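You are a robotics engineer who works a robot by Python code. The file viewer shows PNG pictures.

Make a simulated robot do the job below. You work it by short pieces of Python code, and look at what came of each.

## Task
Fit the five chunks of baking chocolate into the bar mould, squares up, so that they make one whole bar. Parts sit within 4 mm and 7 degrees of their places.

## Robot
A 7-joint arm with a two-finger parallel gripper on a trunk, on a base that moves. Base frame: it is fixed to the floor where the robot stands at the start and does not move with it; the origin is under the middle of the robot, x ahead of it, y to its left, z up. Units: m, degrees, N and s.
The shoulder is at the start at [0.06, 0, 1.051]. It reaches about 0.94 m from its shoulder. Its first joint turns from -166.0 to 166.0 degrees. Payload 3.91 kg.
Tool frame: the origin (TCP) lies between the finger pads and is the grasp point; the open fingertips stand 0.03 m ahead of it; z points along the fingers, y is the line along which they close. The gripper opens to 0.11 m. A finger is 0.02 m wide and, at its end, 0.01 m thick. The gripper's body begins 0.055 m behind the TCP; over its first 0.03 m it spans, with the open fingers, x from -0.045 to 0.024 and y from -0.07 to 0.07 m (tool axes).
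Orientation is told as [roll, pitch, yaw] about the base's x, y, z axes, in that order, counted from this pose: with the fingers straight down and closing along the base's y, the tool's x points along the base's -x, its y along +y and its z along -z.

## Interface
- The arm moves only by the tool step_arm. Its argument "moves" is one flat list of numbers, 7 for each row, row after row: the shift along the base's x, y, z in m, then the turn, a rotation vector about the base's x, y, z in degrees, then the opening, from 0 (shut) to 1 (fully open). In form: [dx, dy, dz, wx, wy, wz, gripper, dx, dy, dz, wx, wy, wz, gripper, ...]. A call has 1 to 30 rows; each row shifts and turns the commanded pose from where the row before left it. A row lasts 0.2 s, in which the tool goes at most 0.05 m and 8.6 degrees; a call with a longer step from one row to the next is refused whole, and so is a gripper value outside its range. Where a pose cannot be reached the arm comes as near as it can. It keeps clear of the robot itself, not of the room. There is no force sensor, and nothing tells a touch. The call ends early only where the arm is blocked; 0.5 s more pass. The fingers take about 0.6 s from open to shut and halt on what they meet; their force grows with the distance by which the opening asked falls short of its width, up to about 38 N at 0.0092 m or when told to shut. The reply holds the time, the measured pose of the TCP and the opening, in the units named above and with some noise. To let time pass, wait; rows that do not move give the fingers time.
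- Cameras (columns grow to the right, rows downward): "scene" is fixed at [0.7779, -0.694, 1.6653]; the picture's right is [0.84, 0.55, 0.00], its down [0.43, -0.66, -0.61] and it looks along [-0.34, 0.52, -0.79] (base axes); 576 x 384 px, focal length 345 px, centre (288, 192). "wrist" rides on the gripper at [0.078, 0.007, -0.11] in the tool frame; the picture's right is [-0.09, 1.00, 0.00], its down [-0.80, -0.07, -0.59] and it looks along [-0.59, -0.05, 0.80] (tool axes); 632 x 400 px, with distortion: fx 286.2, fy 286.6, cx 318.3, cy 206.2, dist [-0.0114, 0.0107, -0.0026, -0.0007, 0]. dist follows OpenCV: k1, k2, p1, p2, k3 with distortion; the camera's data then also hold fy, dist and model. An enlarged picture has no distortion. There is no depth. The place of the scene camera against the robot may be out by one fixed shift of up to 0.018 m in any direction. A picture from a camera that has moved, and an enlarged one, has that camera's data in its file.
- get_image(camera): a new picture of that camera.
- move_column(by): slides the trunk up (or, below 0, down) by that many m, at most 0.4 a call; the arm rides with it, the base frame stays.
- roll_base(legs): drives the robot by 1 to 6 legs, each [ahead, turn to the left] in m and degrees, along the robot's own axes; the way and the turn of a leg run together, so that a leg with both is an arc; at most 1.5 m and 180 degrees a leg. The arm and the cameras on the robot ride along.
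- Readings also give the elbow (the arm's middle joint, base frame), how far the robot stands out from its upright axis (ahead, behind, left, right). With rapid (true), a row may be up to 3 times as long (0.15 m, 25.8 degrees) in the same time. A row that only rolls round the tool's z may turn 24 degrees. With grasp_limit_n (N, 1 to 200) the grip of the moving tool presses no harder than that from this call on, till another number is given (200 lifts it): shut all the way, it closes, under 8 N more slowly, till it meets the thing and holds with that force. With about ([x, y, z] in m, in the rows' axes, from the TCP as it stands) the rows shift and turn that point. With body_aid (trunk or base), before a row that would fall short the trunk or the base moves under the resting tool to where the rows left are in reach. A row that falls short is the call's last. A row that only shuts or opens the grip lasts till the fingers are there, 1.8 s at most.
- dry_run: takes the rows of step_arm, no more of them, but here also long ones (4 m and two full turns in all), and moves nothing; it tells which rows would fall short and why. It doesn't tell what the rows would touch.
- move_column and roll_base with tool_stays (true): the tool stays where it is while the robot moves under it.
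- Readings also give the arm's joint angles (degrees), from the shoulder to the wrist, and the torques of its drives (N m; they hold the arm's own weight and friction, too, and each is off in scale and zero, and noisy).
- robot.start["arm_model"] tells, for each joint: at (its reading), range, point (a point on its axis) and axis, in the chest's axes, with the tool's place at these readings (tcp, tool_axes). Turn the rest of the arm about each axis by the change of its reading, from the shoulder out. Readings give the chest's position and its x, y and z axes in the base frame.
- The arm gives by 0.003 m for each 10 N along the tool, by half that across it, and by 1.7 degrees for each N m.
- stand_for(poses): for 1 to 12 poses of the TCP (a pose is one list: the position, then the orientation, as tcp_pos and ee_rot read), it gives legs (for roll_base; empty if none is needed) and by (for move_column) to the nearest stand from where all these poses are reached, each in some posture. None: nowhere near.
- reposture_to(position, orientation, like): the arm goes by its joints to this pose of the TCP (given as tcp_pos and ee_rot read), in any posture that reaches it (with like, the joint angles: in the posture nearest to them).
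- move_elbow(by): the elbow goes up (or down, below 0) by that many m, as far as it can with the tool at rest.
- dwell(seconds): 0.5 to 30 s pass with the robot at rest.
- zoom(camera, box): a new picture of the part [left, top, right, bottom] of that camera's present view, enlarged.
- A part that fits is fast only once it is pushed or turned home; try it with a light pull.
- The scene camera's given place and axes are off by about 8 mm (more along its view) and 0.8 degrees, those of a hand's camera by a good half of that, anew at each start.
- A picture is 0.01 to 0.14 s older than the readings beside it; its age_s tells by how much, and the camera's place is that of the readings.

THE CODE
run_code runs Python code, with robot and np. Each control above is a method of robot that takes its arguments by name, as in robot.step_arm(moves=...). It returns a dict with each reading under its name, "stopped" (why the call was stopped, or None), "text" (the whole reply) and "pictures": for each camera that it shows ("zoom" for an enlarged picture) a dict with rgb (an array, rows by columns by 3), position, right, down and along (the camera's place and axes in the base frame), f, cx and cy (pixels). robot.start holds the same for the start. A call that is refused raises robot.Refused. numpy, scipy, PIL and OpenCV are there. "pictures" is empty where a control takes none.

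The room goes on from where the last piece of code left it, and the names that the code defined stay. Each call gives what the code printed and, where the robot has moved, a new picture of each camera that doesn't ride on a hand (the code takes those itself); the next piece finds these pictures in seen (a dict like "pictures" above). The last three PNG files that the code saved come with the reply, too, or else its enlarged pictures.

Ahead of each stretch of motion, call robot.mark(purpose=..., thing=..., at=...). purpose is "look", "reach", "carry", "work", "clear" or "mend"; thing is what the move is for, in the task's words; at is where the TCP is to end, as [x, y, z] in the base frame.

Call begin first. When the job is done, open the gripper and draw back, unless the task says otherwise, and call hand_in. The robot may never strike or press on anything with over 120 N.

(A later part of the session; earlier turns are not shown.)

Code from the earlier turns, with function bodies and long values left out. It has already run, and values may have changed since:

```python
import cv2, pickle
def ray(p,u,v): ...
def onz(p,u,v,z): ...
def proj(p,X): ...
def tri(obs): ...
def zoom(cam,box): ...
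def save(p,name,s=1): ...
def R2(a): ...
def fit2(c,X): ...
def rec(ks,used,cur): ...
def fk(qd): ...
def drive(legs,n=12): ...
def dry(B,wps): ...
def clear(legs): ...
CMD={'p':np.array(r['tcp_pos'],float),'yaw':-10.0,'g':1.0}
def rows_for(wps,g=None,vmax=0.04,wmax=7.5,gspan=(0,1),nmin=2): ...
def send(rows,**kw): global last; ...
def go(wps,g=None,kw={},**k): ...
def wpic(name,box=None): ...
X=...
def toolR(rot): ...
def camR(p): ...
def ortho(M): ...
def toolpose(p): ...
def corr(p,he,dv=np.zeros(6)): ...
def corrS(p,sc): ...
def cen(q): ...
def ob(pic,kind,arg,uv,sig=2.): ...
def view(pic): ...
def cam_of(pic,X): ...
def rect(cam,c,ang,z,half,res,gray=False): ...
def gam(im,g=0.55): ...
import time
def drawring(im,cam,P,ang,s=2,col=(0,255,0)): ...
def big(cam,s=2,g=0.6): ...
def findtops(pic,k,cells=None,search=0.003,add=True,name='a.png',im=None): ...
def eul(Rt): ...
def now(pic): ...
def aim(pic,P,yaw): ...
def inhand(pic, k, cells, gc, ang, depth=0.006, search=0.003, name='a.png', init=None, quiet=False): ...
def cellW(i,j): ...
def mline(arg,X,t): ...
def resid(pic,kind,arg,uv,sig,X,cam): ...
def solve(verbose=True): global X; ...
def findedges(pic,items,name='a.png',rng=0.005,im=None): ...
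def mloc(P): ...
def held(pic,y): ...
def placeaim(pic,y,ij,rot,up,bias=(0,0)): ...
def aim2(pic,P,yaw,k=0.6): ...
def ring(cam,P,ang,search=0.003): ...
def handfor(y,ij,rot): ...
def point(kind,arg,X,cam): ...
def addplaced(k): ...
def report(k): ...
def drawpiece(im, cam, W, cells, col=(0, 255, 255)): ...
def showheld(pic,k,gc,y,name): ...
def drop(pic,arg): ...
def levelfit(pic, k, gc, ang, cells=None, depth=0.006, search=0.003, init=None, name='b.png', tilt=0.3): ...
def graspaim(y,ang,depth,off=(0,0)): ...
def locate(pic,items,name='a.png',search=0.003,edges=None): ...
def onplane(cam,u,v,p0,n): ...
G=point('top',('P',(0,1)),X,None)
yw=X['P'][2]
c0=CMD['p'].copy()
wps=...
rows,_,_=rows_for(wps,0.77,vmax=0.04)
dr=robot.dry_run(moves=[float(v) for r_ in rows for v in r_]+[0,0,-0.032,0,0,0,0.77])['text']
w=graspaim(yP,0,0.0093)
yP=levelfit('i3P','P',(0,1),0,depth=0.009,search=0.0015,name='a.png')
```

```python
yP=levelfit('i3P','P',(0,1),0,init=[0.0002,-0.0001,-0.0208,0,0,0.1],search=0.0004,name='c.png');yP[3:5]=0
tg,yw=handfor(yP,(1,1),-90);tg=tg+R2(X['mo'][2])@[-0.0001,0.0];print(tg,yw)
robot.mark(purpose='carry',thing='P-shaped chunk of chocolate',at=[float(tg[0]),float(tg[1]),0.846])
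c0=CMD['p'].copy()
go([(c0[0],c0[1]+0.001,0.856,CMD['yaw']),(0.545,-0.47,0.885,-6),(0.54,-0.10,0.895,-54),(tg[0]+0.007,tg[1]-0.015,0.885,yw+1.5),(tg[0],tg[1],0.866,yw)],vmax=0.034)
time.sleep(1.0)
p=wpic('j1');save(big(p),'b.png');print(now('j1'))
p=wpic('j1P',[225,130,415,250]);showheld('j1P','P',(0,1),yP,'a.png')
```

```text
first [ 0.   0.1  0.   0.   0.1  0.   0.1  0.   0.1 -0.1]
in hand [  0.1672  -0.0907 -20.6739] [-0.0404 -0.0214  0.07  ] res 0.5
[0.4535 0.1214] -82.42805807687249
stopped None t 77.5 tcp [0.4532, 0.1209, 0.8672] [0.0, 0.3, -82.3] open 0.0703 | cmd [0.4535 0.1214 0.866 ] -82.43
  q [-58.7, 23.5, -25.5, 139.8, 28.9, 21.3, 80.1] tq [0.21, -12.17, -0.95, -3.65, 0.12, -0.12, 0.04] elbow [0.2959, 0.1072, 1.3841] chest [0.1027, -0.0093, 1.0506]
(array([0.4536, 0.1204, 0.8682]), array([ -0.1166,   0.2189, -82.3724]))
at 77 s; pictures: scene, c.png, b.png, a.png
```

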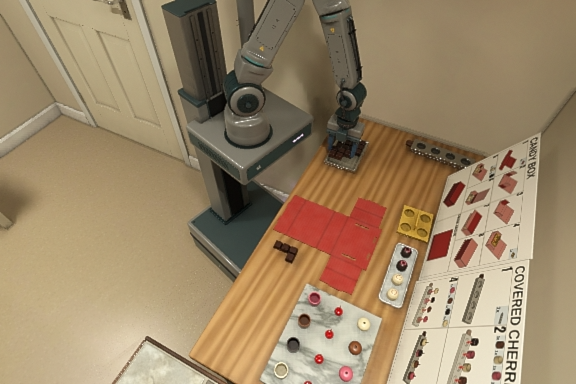

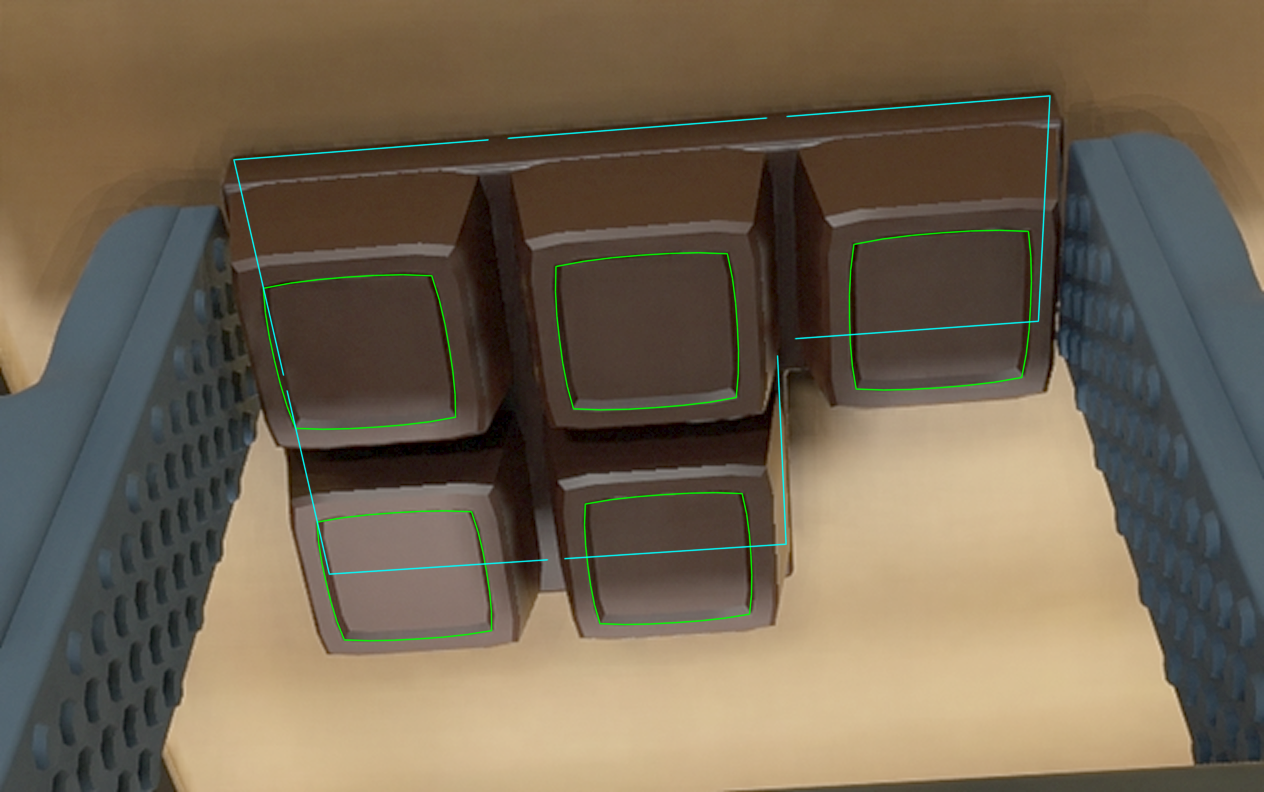

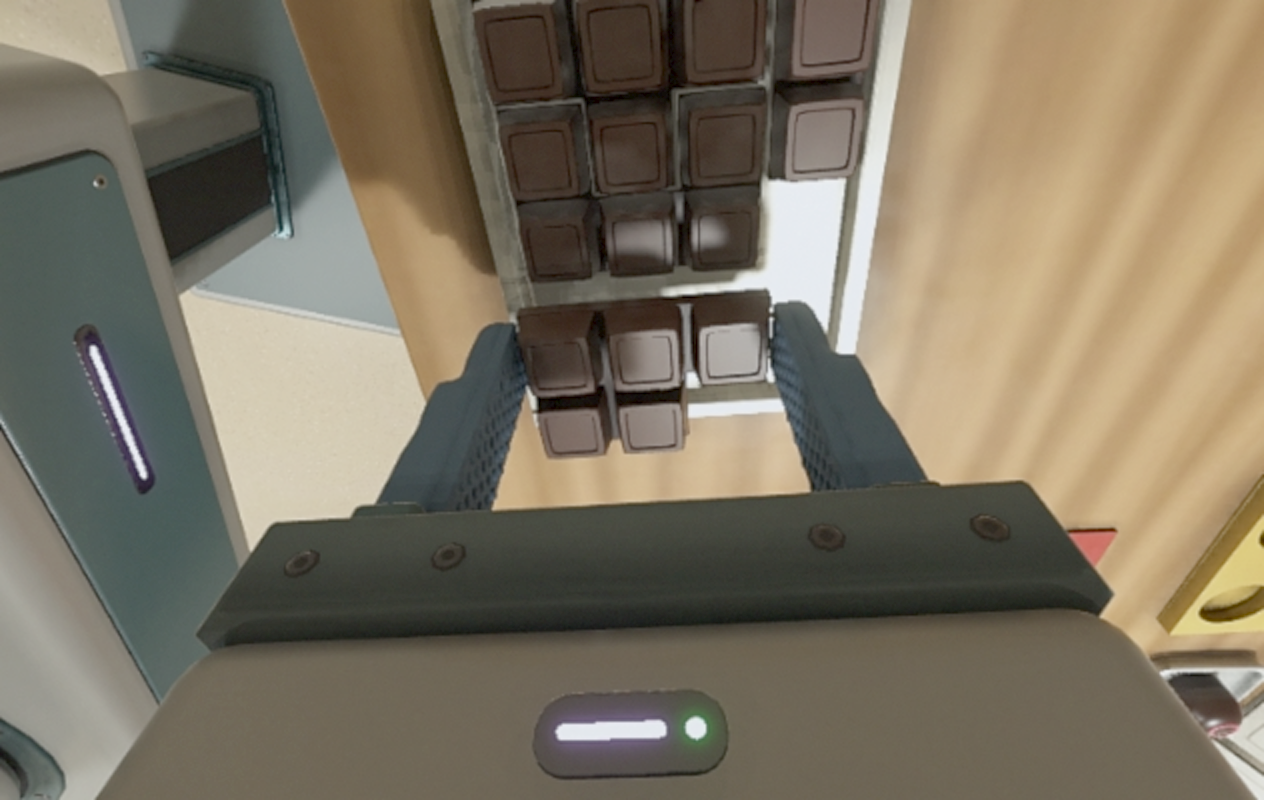

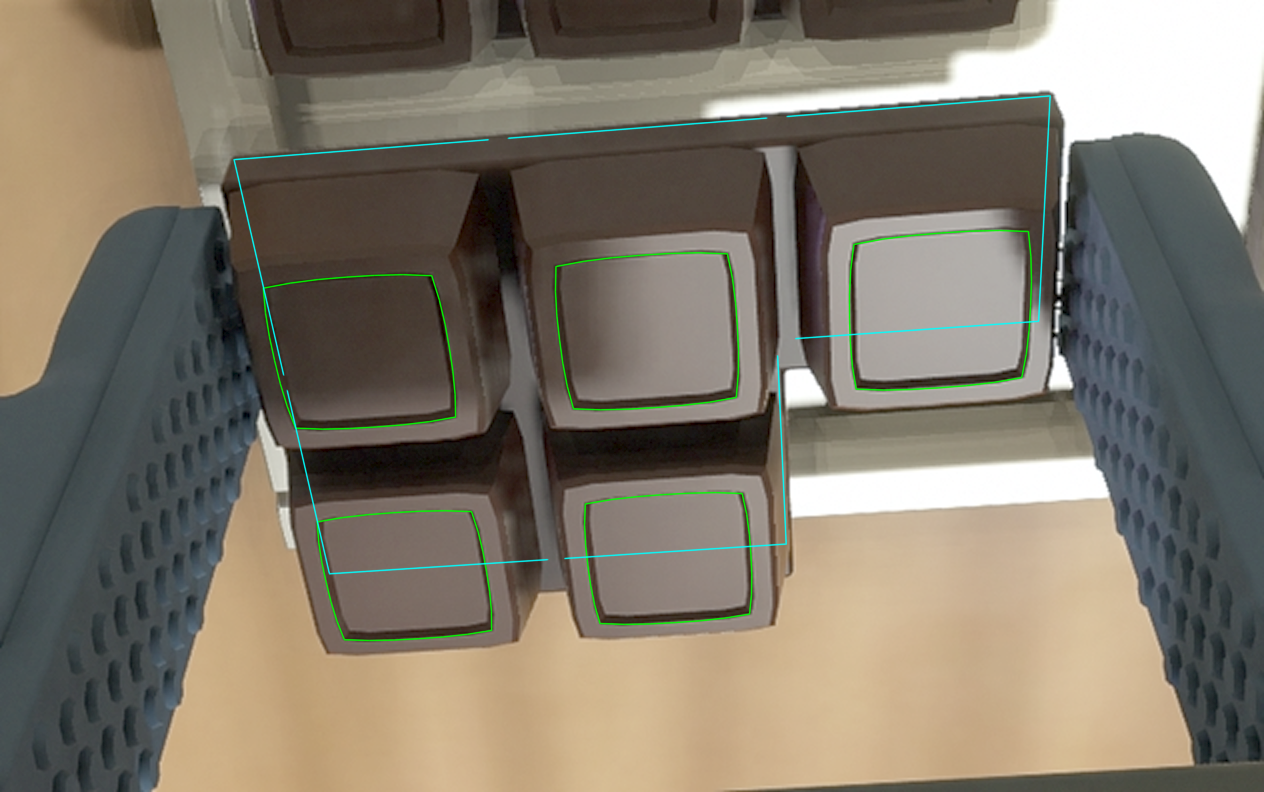

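```python
ITS=[('U2',(0,1)),('U2',(2,1)),('U2',(0,0)),('U2',(1,0)),('U2',(2,0)),('F2',(-1,0)),('V2',(0,0))]
p=wpic('j1T',[215,10,465,165]);locate('j1T',ITS,name='a.png')
p=wpic('j1E',[300,150,440,240]);c=cam_of('j1E',X);im=big(c)
def drawmould(im,cam):
    for ax in (0,1):
        for sg in (1,-1):
            q=(proj(cam,[mline((ax,sg),X,t) for t in(-1,1)])+.5)*2-.5;cv2.polylines(im,[np.rint(q*16).astype(np.int32)],False,(255,0,255),1,cv2.LINE_AA,4)
drawmould(im,c);save(im,'b.png')
w=placeaim('j1P',yP,(1,1),-90,0.0095,bias=(-0.0002,0.0002))
```

```text
first [ 0.2 -1.5  0.2 -1.3 -0.2 -1.4  0.2 -1.5  0.3 -1.6  0.2 -1.6  0.5 -1.6]
vj1 [-0.3816  1.3348 -0.6564] [-0.0081  0.0184  0.044 ] res 0.79
to go (mould axes, mm) [  0.1914  -0.2452 -14.5386] turn -0.1 tilt [-0.1357  0.2135]
at 77 s; pictures: a.png, b.png
```

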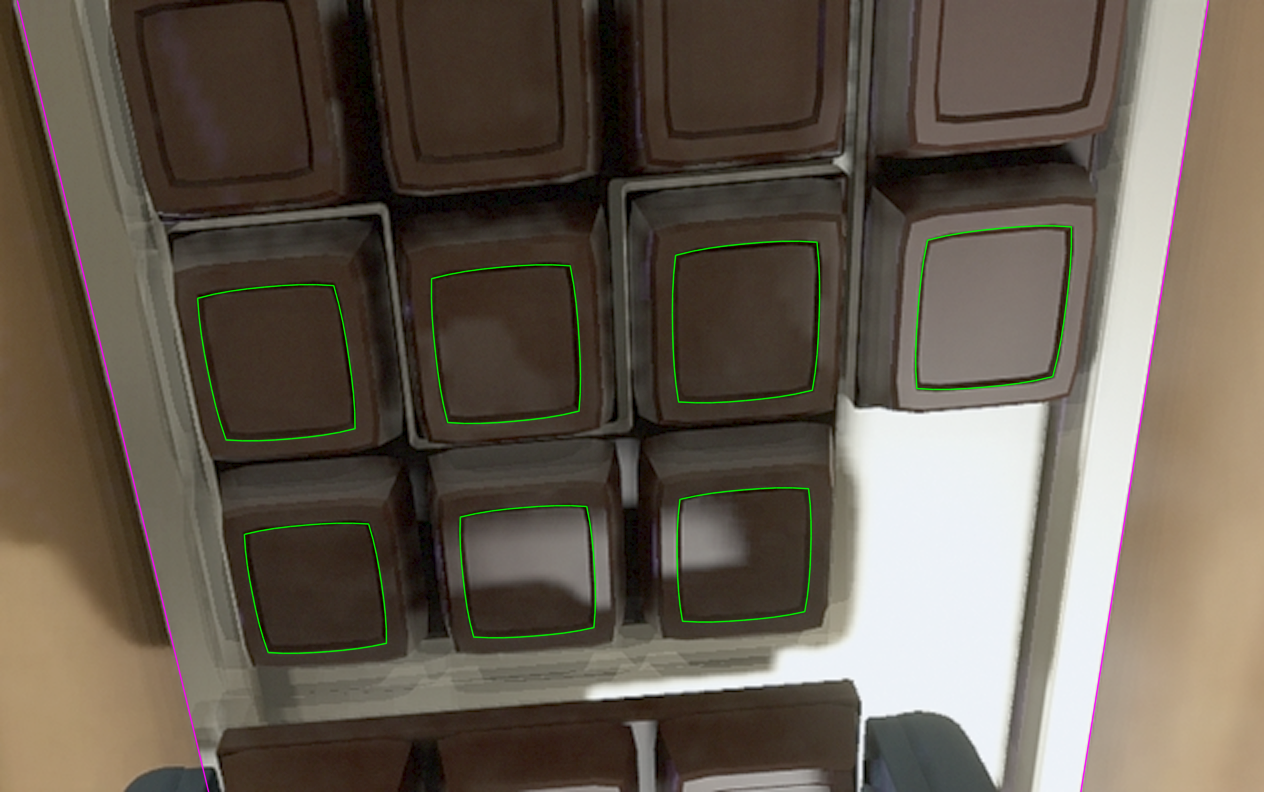

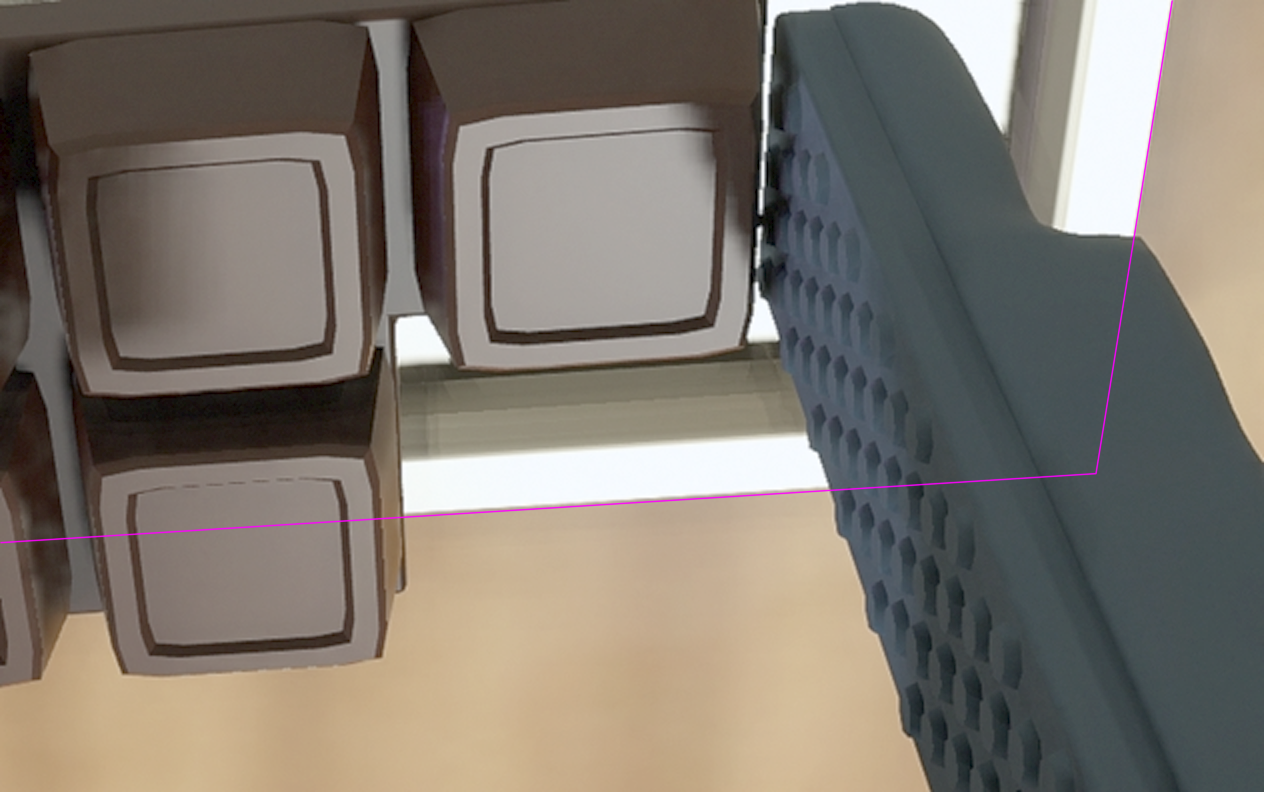

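```python
go([w],vmax=0.006);time.sleep(1.0)
p=wpic('j2T',[215,20,465,175]);locate('j2T',ITS,name='a.png')
p=wpic('j2P',[225,130,415,250]);showheld('j2P','P',(0,1),yP,'b.png');w=placeaim('j2P',yP,(1,1),-90,0.0,bias=(-0.0002,0.0002))
```

```text
stopped None t 79.0 tcp [0.4544, 0.1217, 0.8522] [-0.1, 0.3, -82.3] open 0.0703 | cmd [0.4538 0.1212 0.8515] -82.53
  q [-55.7, 25.8, -22.3, 139.8, 31.6, 18.9, 77.5] tq [-0.71, -13.65, -1.31, -3.23, -0.06, 0.05, 0.09] elbow [0.3122, 0.1099, 1.3799] chest [0.103, -0.0093, 1.0506]
first [0.4 0.8 0.5 0.6 0.3 0.8 0.3 0.6 0.4 0.5 0.3 0.7 0.5 0.5]
vj2 [-0.1375 -0.7612 -0.2291] [-0.0105  0.0299  0.1432] res 0.71
to go (mould axes, mm) [-0.7406  0.041  -9.1169] turn -0.16 tilt [-0.2177  0.107 ]
at 79 s; pictures: scene, a.png, b.png
```

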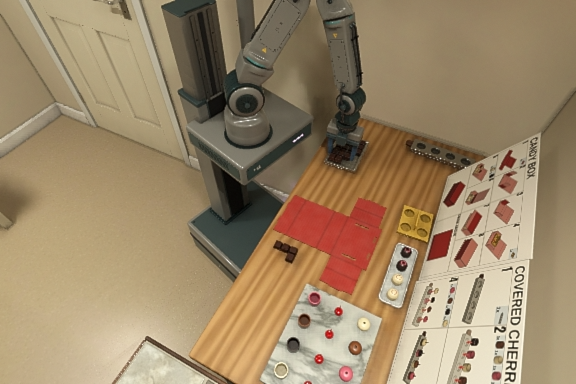

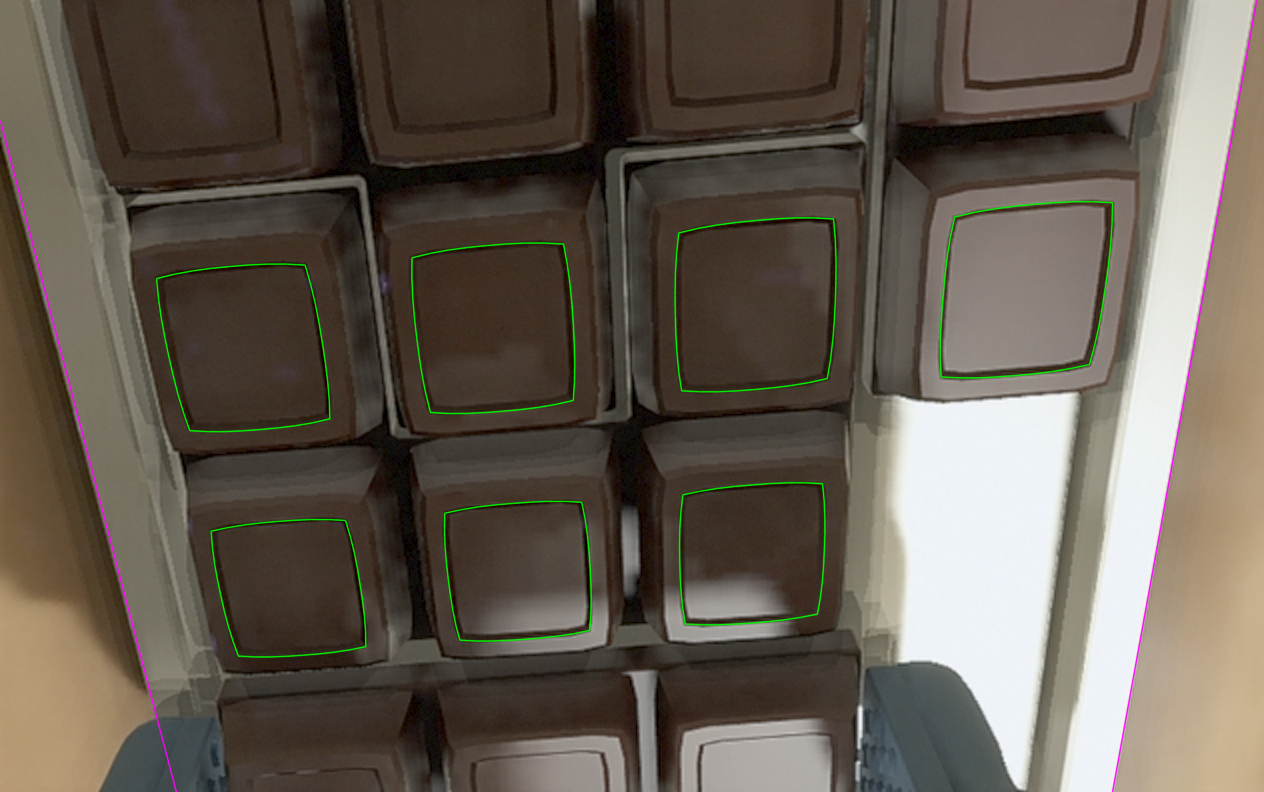

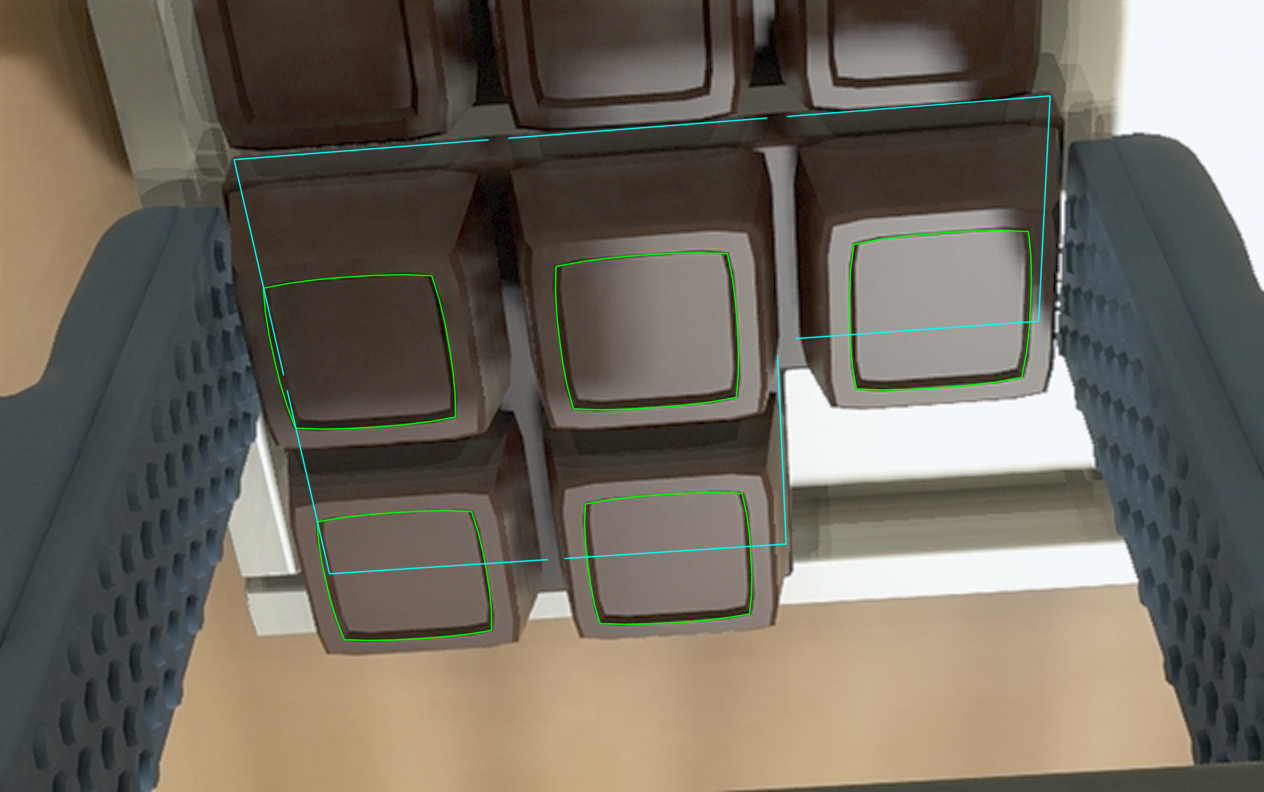

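```python
w=placeaim('j2P',yP,(1,1),-90,0.0019,bias=(-0.0003,0.0003))
go([w],vmax=0.004);time.sleep(1.0)
p=wpic('j3T',[205,25,475,190]);locate('j3T',ITS,name='a.png')
p=wpic('j3P',[225,130,415,250]);showheld('j3P','P',(0,1),yP,'b.png');w=placeaim('j3P',yP,(1,1),-90,0.0)
```

```text
to go (mould axes, mm) [-0.8406  0.141  -7.2169] turn -0.16 tilt [-0.2177  0.107 ]
stopped None t 80.1 tcp [0.4528, 0.1209, 0.8458] [-0.2, 0.1, -82.6] open 0.0703 | cmd [0.4529 0.1213 0.8442] -82.69
  q [-54.7, 26.8, -21.1, 139.8, 32.8, 17.8, 76.9] tq [-0.45, -12.08, -0.85, -2.76, 0.02, 0.17, 0.06] elbow [0.3146, 0.1154, 1.3737] chest [0.1027, -0.0093, 1.0507]
first [ 1.1 -0.3  0.7 -0.5  1.  -0.1  0.8 -0.2  0.6 -0.3  0.9 -0.6  0.6 -1. ]
vj3 [-0.7754  0.6376  1.2157] [-0.0096  0.0293  0.1884] res 2.94
to go (mould axes, mm) [ 0.6795 -0.4409 -3.2335] turn 0.17 tilt [-0.343   0.1405]
at 80 s; pictures: scene, a.png, b.png
```

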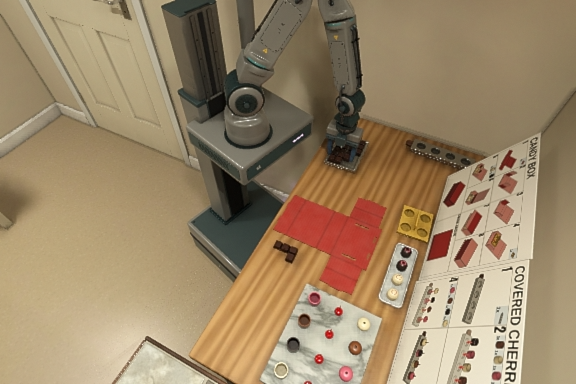

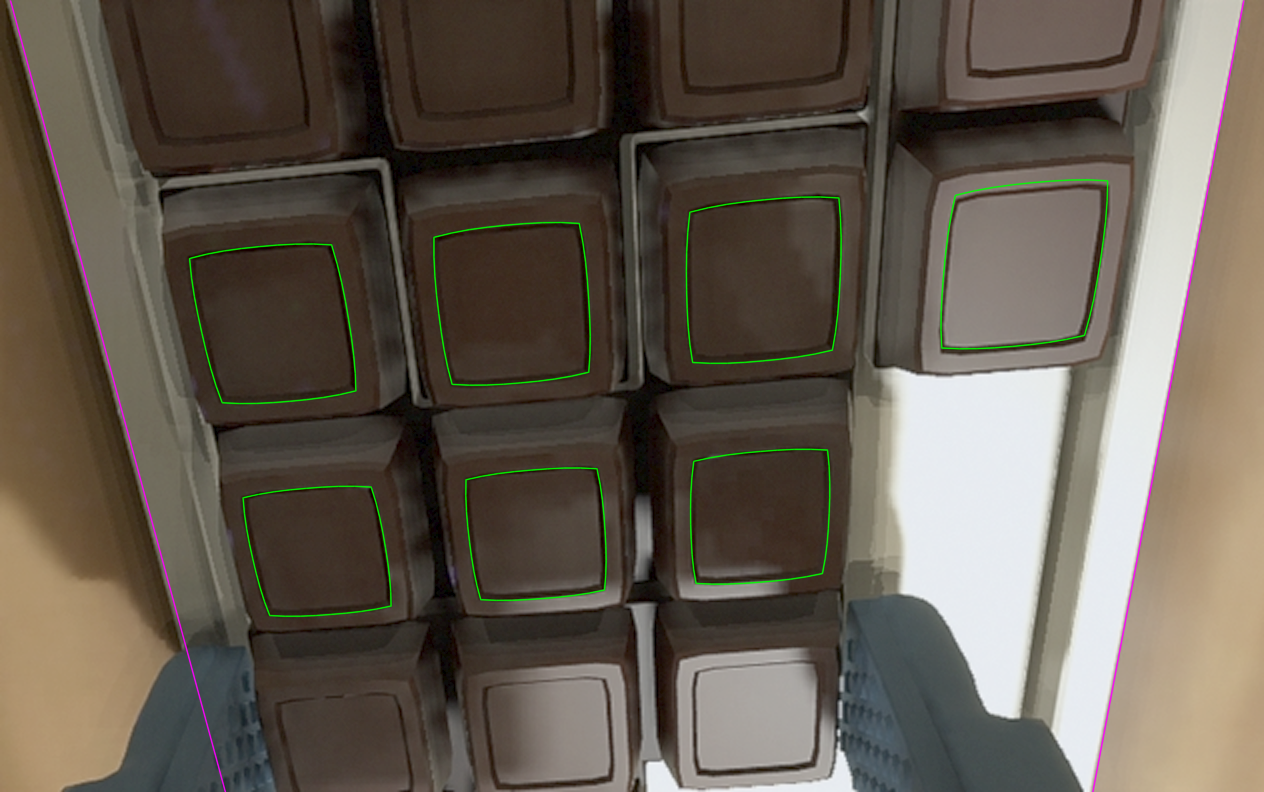

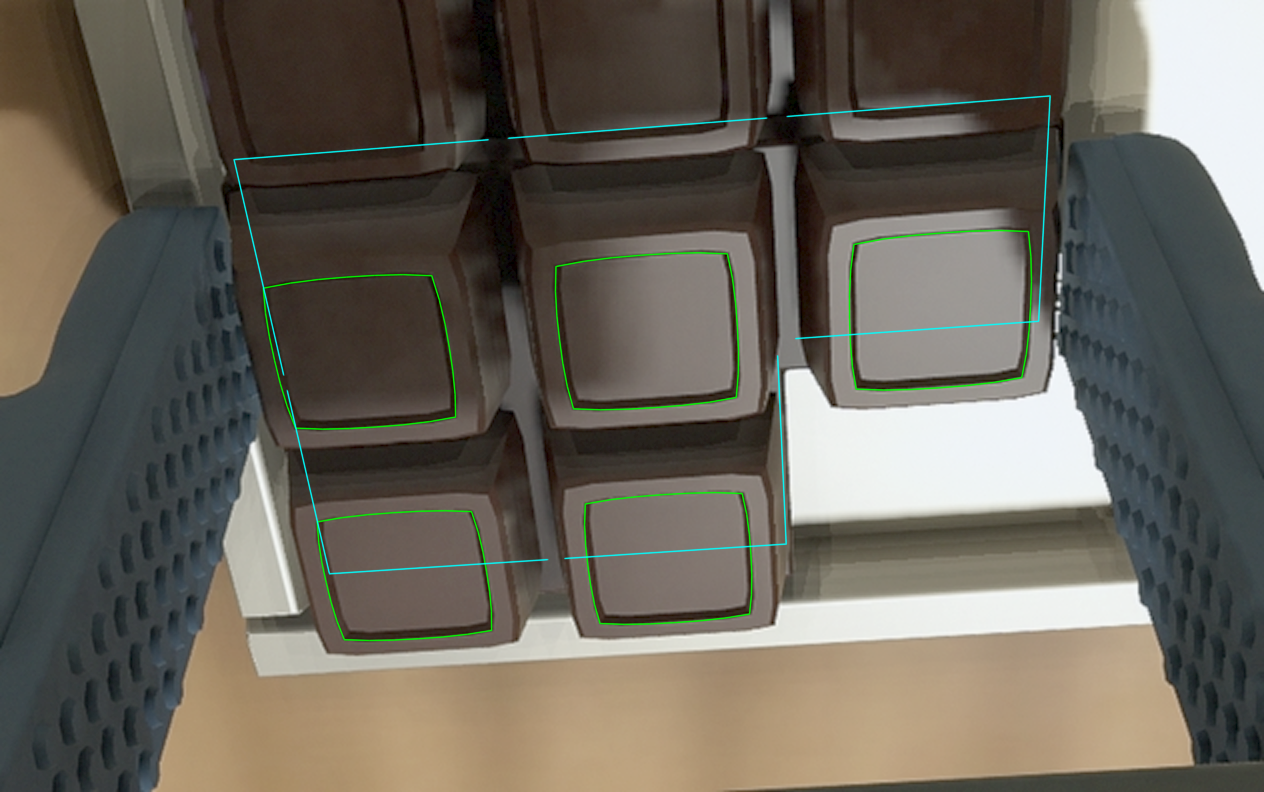

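```python
robot.mark(purpose='clear',thing='P-shaped chunk of chocolate',at=[0.453,0.121,0.875])
send([[0.0002,0,0.0006,0,0,0,0.66],[0,0,0.0008,0,0,0,0.72]]);time.sleep(0.6)
p=wpic('j4T',[200,55,480,240]);locate('j4T',ITS,name='a.png');addplaced('P')
p=wpic('j4P',[225,130,415,250]);_=findtops('j4P','P2',search=0.0008,name='b.png')
solve(['he','fl']);[report(k) for k in 'VFUP']
sh_=zoom('scene',[316,125,376,175]);save(big(sh_),'c.png')
```

```text
stopped None t 81.0 tcp [0.4521, 0.1215, 0.8459] [0.1, 0.3, -82.7] open 0.0806 | cmd [0.4531 0.1213 0.8456] -82.69
  q [-54.6, 26.4, -20.9, 140.2, 32.9, 17.4, 76.7] tq [0.1, -12.98, -1.0, -3.55, 0.12, -0.11, 0.05] elbow [0.316, 0.1134, 1.3754] chest [0.1029, -0.0093, 1.0505]
first [-1.9 -0.4  0.  -0.2  0.2 -0.5  0.2 -0.4  0.4  1.3  0.  -0.5  0.6 -0.6]
vj4 [-0.1725  0.1271 -0.8558] [-0.0151  0.0021 -0.005 ] res 2.22
j4P P2 (0, 2) [-0.5 -0.4] -17.3
j4P P2 (0, 1) [-0.5 -0.4] -17.3
j4P P2 (0, 0) [-0.5 -0.4] -18.6
j4P P2 (1, 0) [-0.6 -0.5] -17.4
j4P P2 (1, 1) [-0.5 -0.5] -17.4
he [ 0.0039 -0.001  -0.0028  0.4526 -0.0942 -0.094 ] +- [0.0004 0.0003 0.0009 0.0954 0.1076 0.1003]
fl [0.0082] +- [0.0004]
rms 0.37677747737579054
V turn -0.21 [((3, 3), (0.6, -1.1)), ((3, 4), (0.7, -1.1)), ((3, 5), (0.8, -1.1)), ((2, 5), (0.8, -1.0)), ((1, 5), (0.8, -0.9))]
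F turn -0.03 [((0, 4), (-0.4, -0.3)), ((0, 5), (-0.4, -0.3)), ((1, 4), (-0.4, -0.3)), ((1, 3), (-0.4, -0.3)), ((2, 4), (-0.4, -0.3))]
U turn -0.24 [((0, 3), (-0.1, 0.0)), ((0, 2), (-0.1, 0.0)), ((1, 2), (-0.1, -0.1)), ((2, 2), (-0.2, -0.2)), ((2, 3), (-0.1, -0.2))]
P turn -0.13 [((2, 1), (-0.4, 0.5)), ((1, 1), (-0.4, 0.6)), ((0, 1), (-0.4, 0.6)), ((0, 0), (-0.5, 0.6)), ((1, 0), (-0.5, 0.6))]
at 81 s; pictures: scene, a.png, b.png, c.png
```

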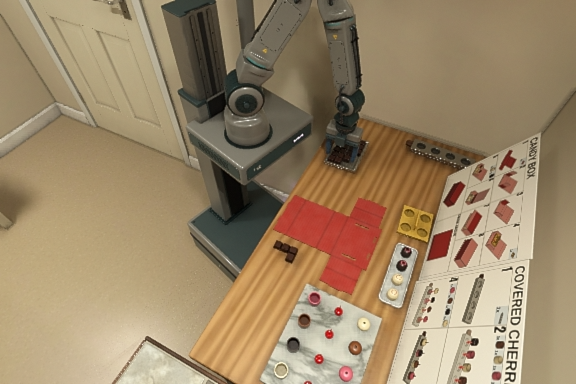

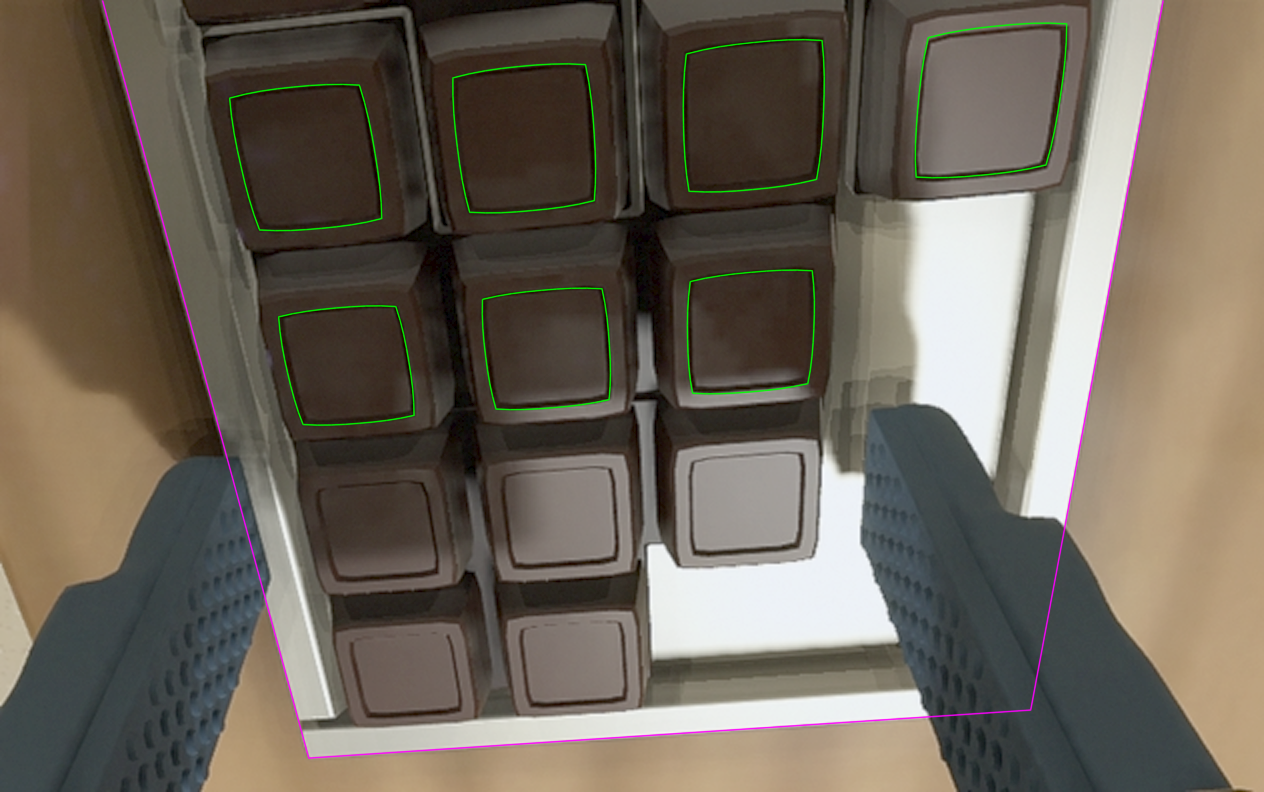

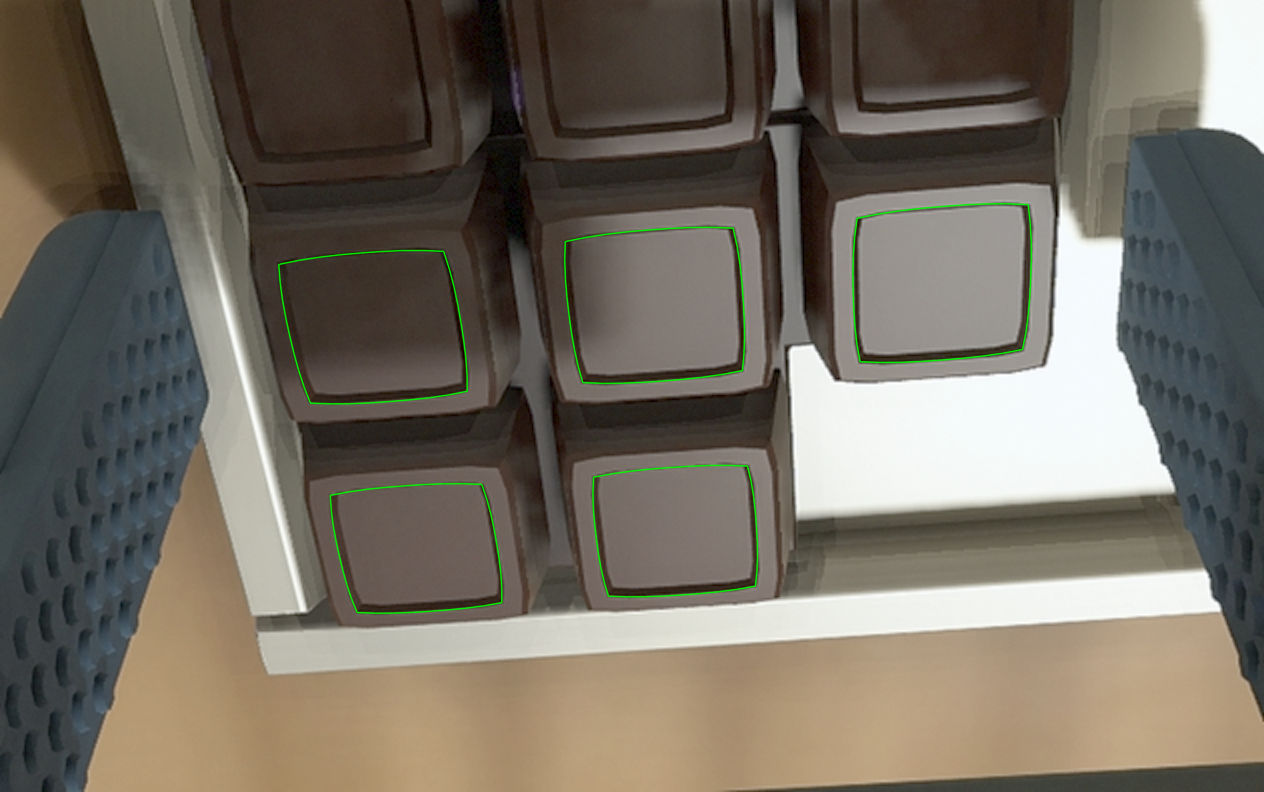

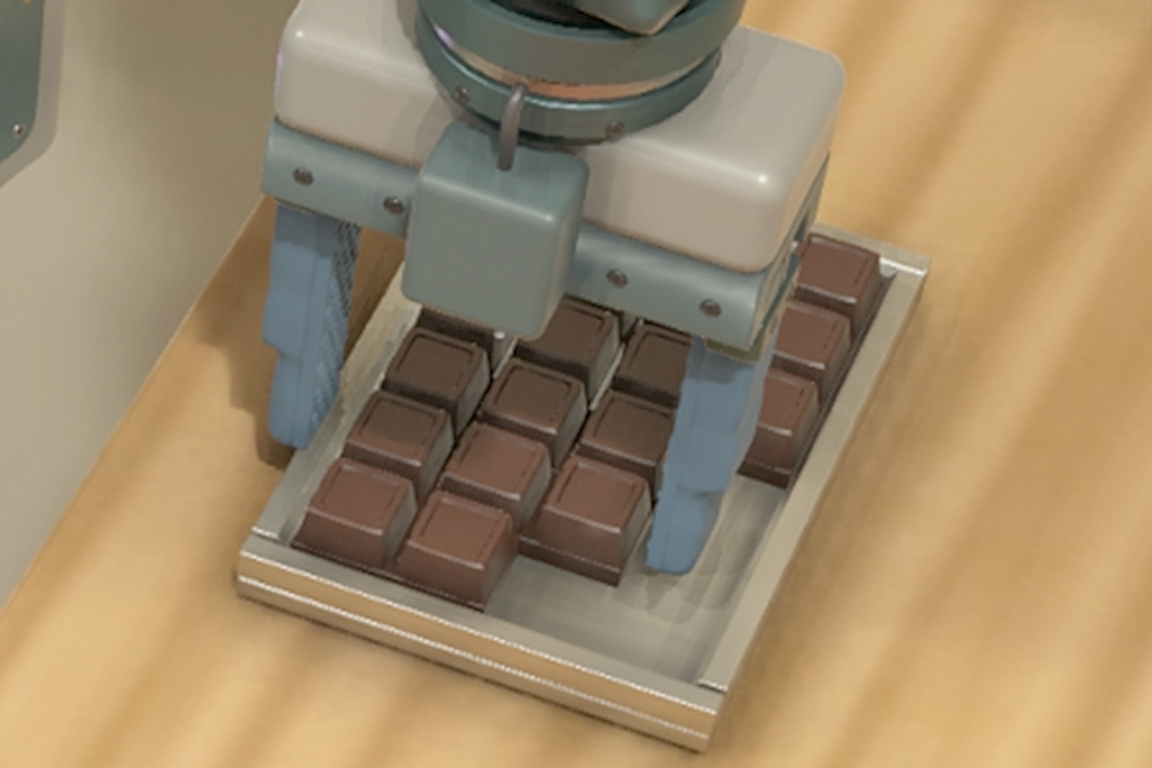

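```python
G=point('top',('L',(1,0)),X,None);yw=X['L'][2];print(G,yw)
c0=CMD['p'].copy()
wps=[(c0[0],c0[1],0.872,CMD['yaw']),(0.52,-0.06,0.90,-42),(G[0]+0.006,G[1]+0.03,0.886,yw-4),(G[0],G[1],0.866,yw)]
rows,_,_=rows_for(wps,0.38,vmax=0.04);print(len(rows))
dr=robot.dry_run(moves=[float(v) for r_ in rows for v in r_]+[0,0,-0.032,0,0,0,0.38])['text'];print(dr)
if dr.startswith('every'):
    robot.mark(purpose='reach',thing='L-shaped chunk of chocolate',at=[float(G[0]),float(G[1]),0.837])
    go(wps,g=0.38,vmax=0.04,gspan=(0.25,0.8));time.sleep(1.0)
    print(now(wpic('k1') and 'k1'))
    p=wpic('k1L',[245,80,415,215]);yL=levelfit('k1L','L',(1,0),0,cells=[(0,0),(1,0),(2,0)],init=[0,0,G[2]-now('k1')[0][2],0,0,0],search=0.003,name='b.png')
    sh_=zoom('scene',[316,125,376,175]);save(big(sh_),'c.png')
```

```text
[ 0.4887 -0.2827  0.8148] 8.802323700738706
16
every row is in reach
stopped None t 85.1 tcp [0.4885, -0.2829, 0.866] [0.0, 0.2, 8.9] open 0.0466 | cmd [ 0.4887 -0.2827  0.866 ] 8.8
  q [21.6, 30.0, -8.9, 122.3, 9.3, 28.4, -56.3] tq [0.04, -15.99, -0.38, -5.01, 0.05, -0.01, 0.03] elbow [0.3506, -0.1394, 1.3609] chest [0.1029, -0.0094, 1.0506]
(array([ 0.4865, -0.2834,  0.8672]), array([-0.0775,  0.0222,  8.8158]))
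first [ 2.2 -0.4  2.2 -0.3  2.2 -0.2]
in hand [  2.1716  -0.298  -52.3469] [0.     0.0023 0.23  ] res 0.03
at 85 s; pictures: scene, b.png, c.png
```

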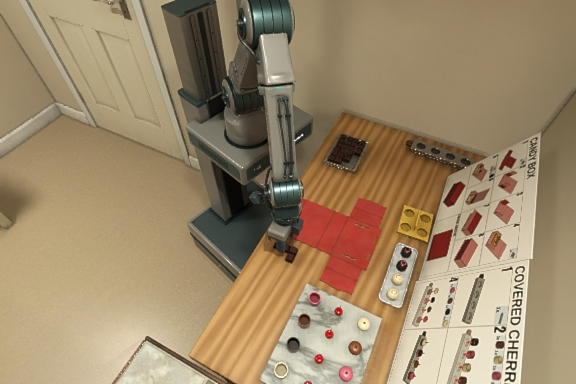

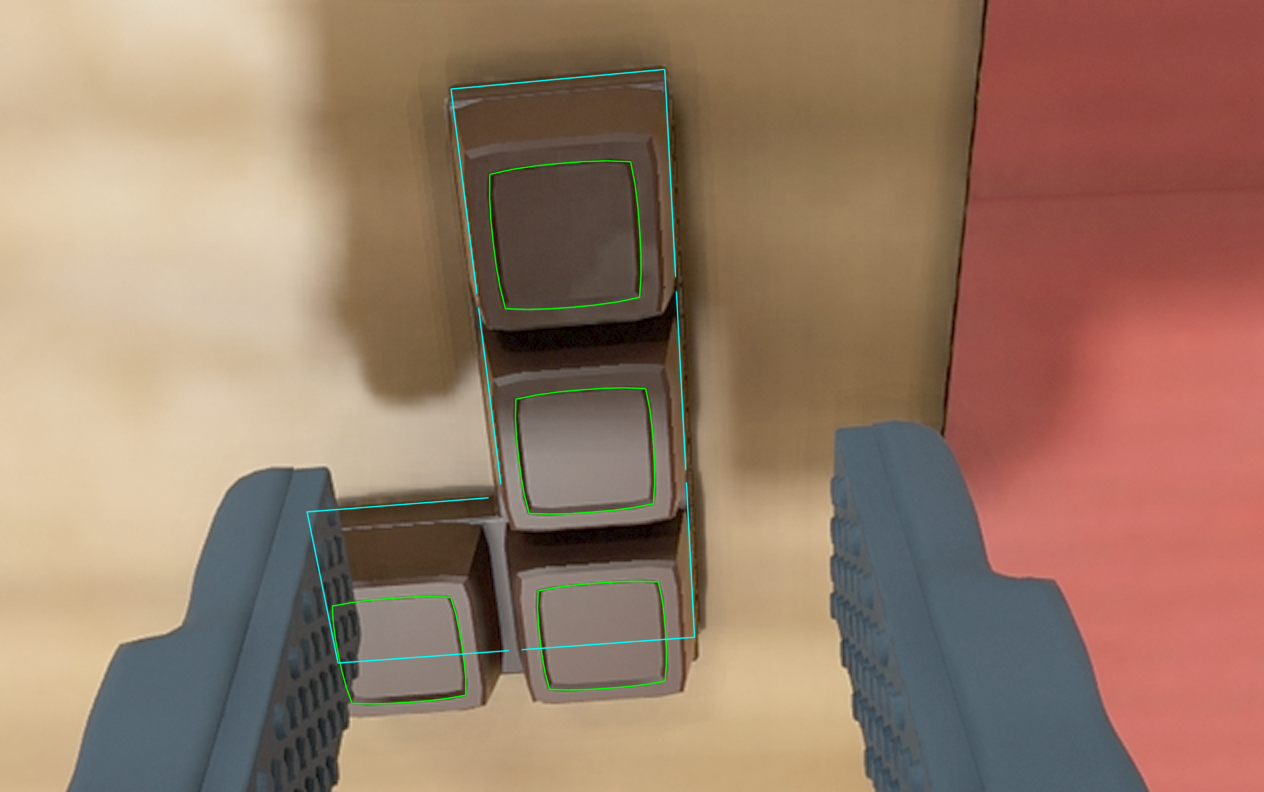

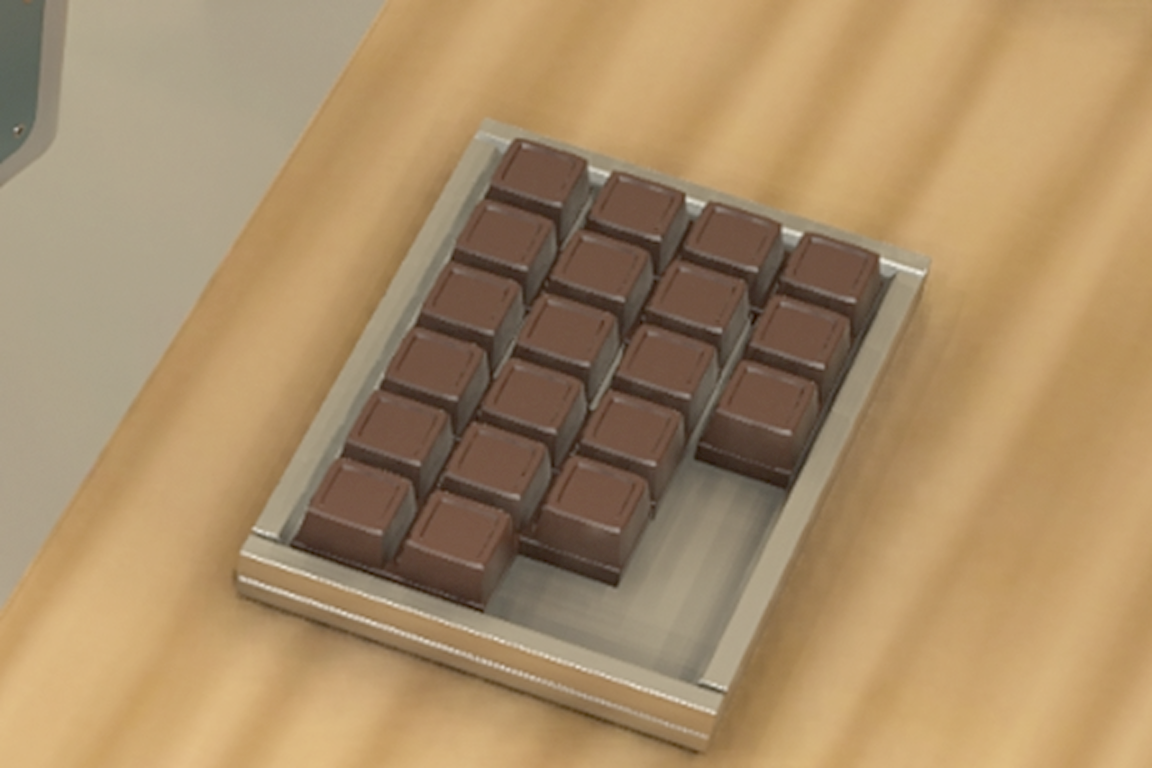

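```python
w=graspaim(yL,0,0.0077,off=(0.0005,0));print(w)
robot.mark(purpose='reach',thing='L-shaped chunk of chocolate',at=[float(v) for v in w[:3]])
go([(w[0],w[1],w[2]+0.015,w[3]),w],vmax=0.012);time.sleep(0.8)
p=wpic('k2L',[225,100,455,245]);print(now('k2L'));yL=levelfit('k2L','L',(1,0),0,cells=[(0,0),(1,0),(2,0)],depth=0.0075,search=0.002,name='a.png')
```

```text
(np.float64(0.49038749056155384), np.float64(-0.282765691881493), np.float64(0.835953081676809), np.float64(9.032285781119537))
stopped None t 86.5 tcp [0.4912, -0.2828, 0.8376] [0.2, 0.1, 9.3] open 0.0424 | cmd [ 0.4904 -0.2828  0.836 ] 9.03
  q [22.5, 34.2, -7.5, 121.9, 10.0, 24.6, -57.1] tq [0.15, -17.34, -0.34, -4.63, 0.07, -0.04, 0.03] elbow [0.3651, -0.1552, 1.3464] chest [0.1029, -0.0094, 1.0506]
(array([ 0.4897, -0.2818,  0.8366]), array([0.0064, 0.1197, 9.3731]))
first [-1.  -0.2 -1.1 -0.4 -1.2 -0.5]
in hand [ -0.8858  -0.3802 -22.8228] [-0.      0.0634 -0.3603] res 0.47
at 87 s; pictures: scene, a.png
```

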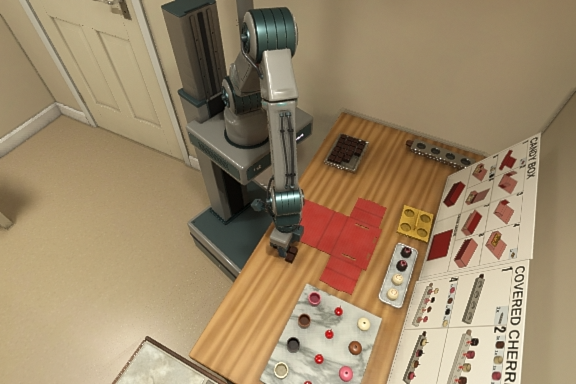

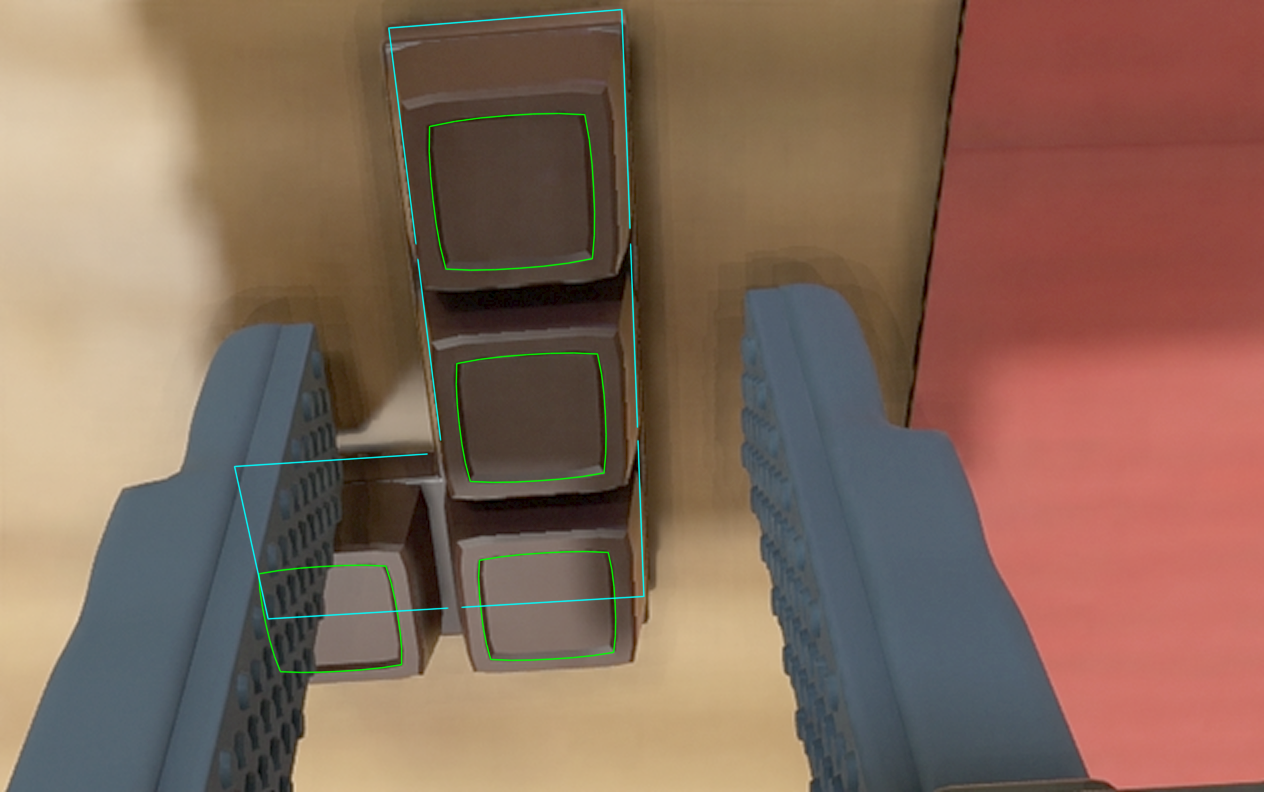

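```python
d=R2(CMD['yaw'])@[-0.0007,-0.0004]
send([[d[0],d[1],-0.0005,0,0,-0.2,0.28],[0,0,0,0,0,0,0.0],[0,0,0,0,0,0,0.0]],grasp_limit_n=15);time.sleep(0.6)
p=wpic('k3L',[225,100,455,245]);print(now('k3L'));yL=levelfit('k3L','L',(1,0),0,cells=[(0,0),(1,0),(2,0)],init=[-0.0003,0,-0.0224,0,0,0],search=0.0008,name='a.png')
```

```text
stopped None t 88.2 tcp [0.4898, -0.285, 0.8372] [0.1, 0.1, 9.0] open 0.0211 | cmd [ 0.4898 -0.2833  0.8355] 8.83
  q [22.6, 34.2, -7.5, 121.9, 10.1, 24.6, -57.0] tq [-0.18, -17.15, -0.51, -4.36, 0.06, -0.02, 0.03] elbow [0.3651, -0.1552, 1.3464] chest [0.1029, -0.0094, 1.0506]
(array([ 0.4887, -0.2829,  0.8368]), array([0.1239, 0.0287, 8.9512]))
first [ 0.4  0.   0.5  0.  -0.8  0. ]
in hand [  0.0984  -0.028  -22.3025] [ 0.     -0.0156 -0.012 ] res 0.07
at 88 s; pictures: scene, a.png
```

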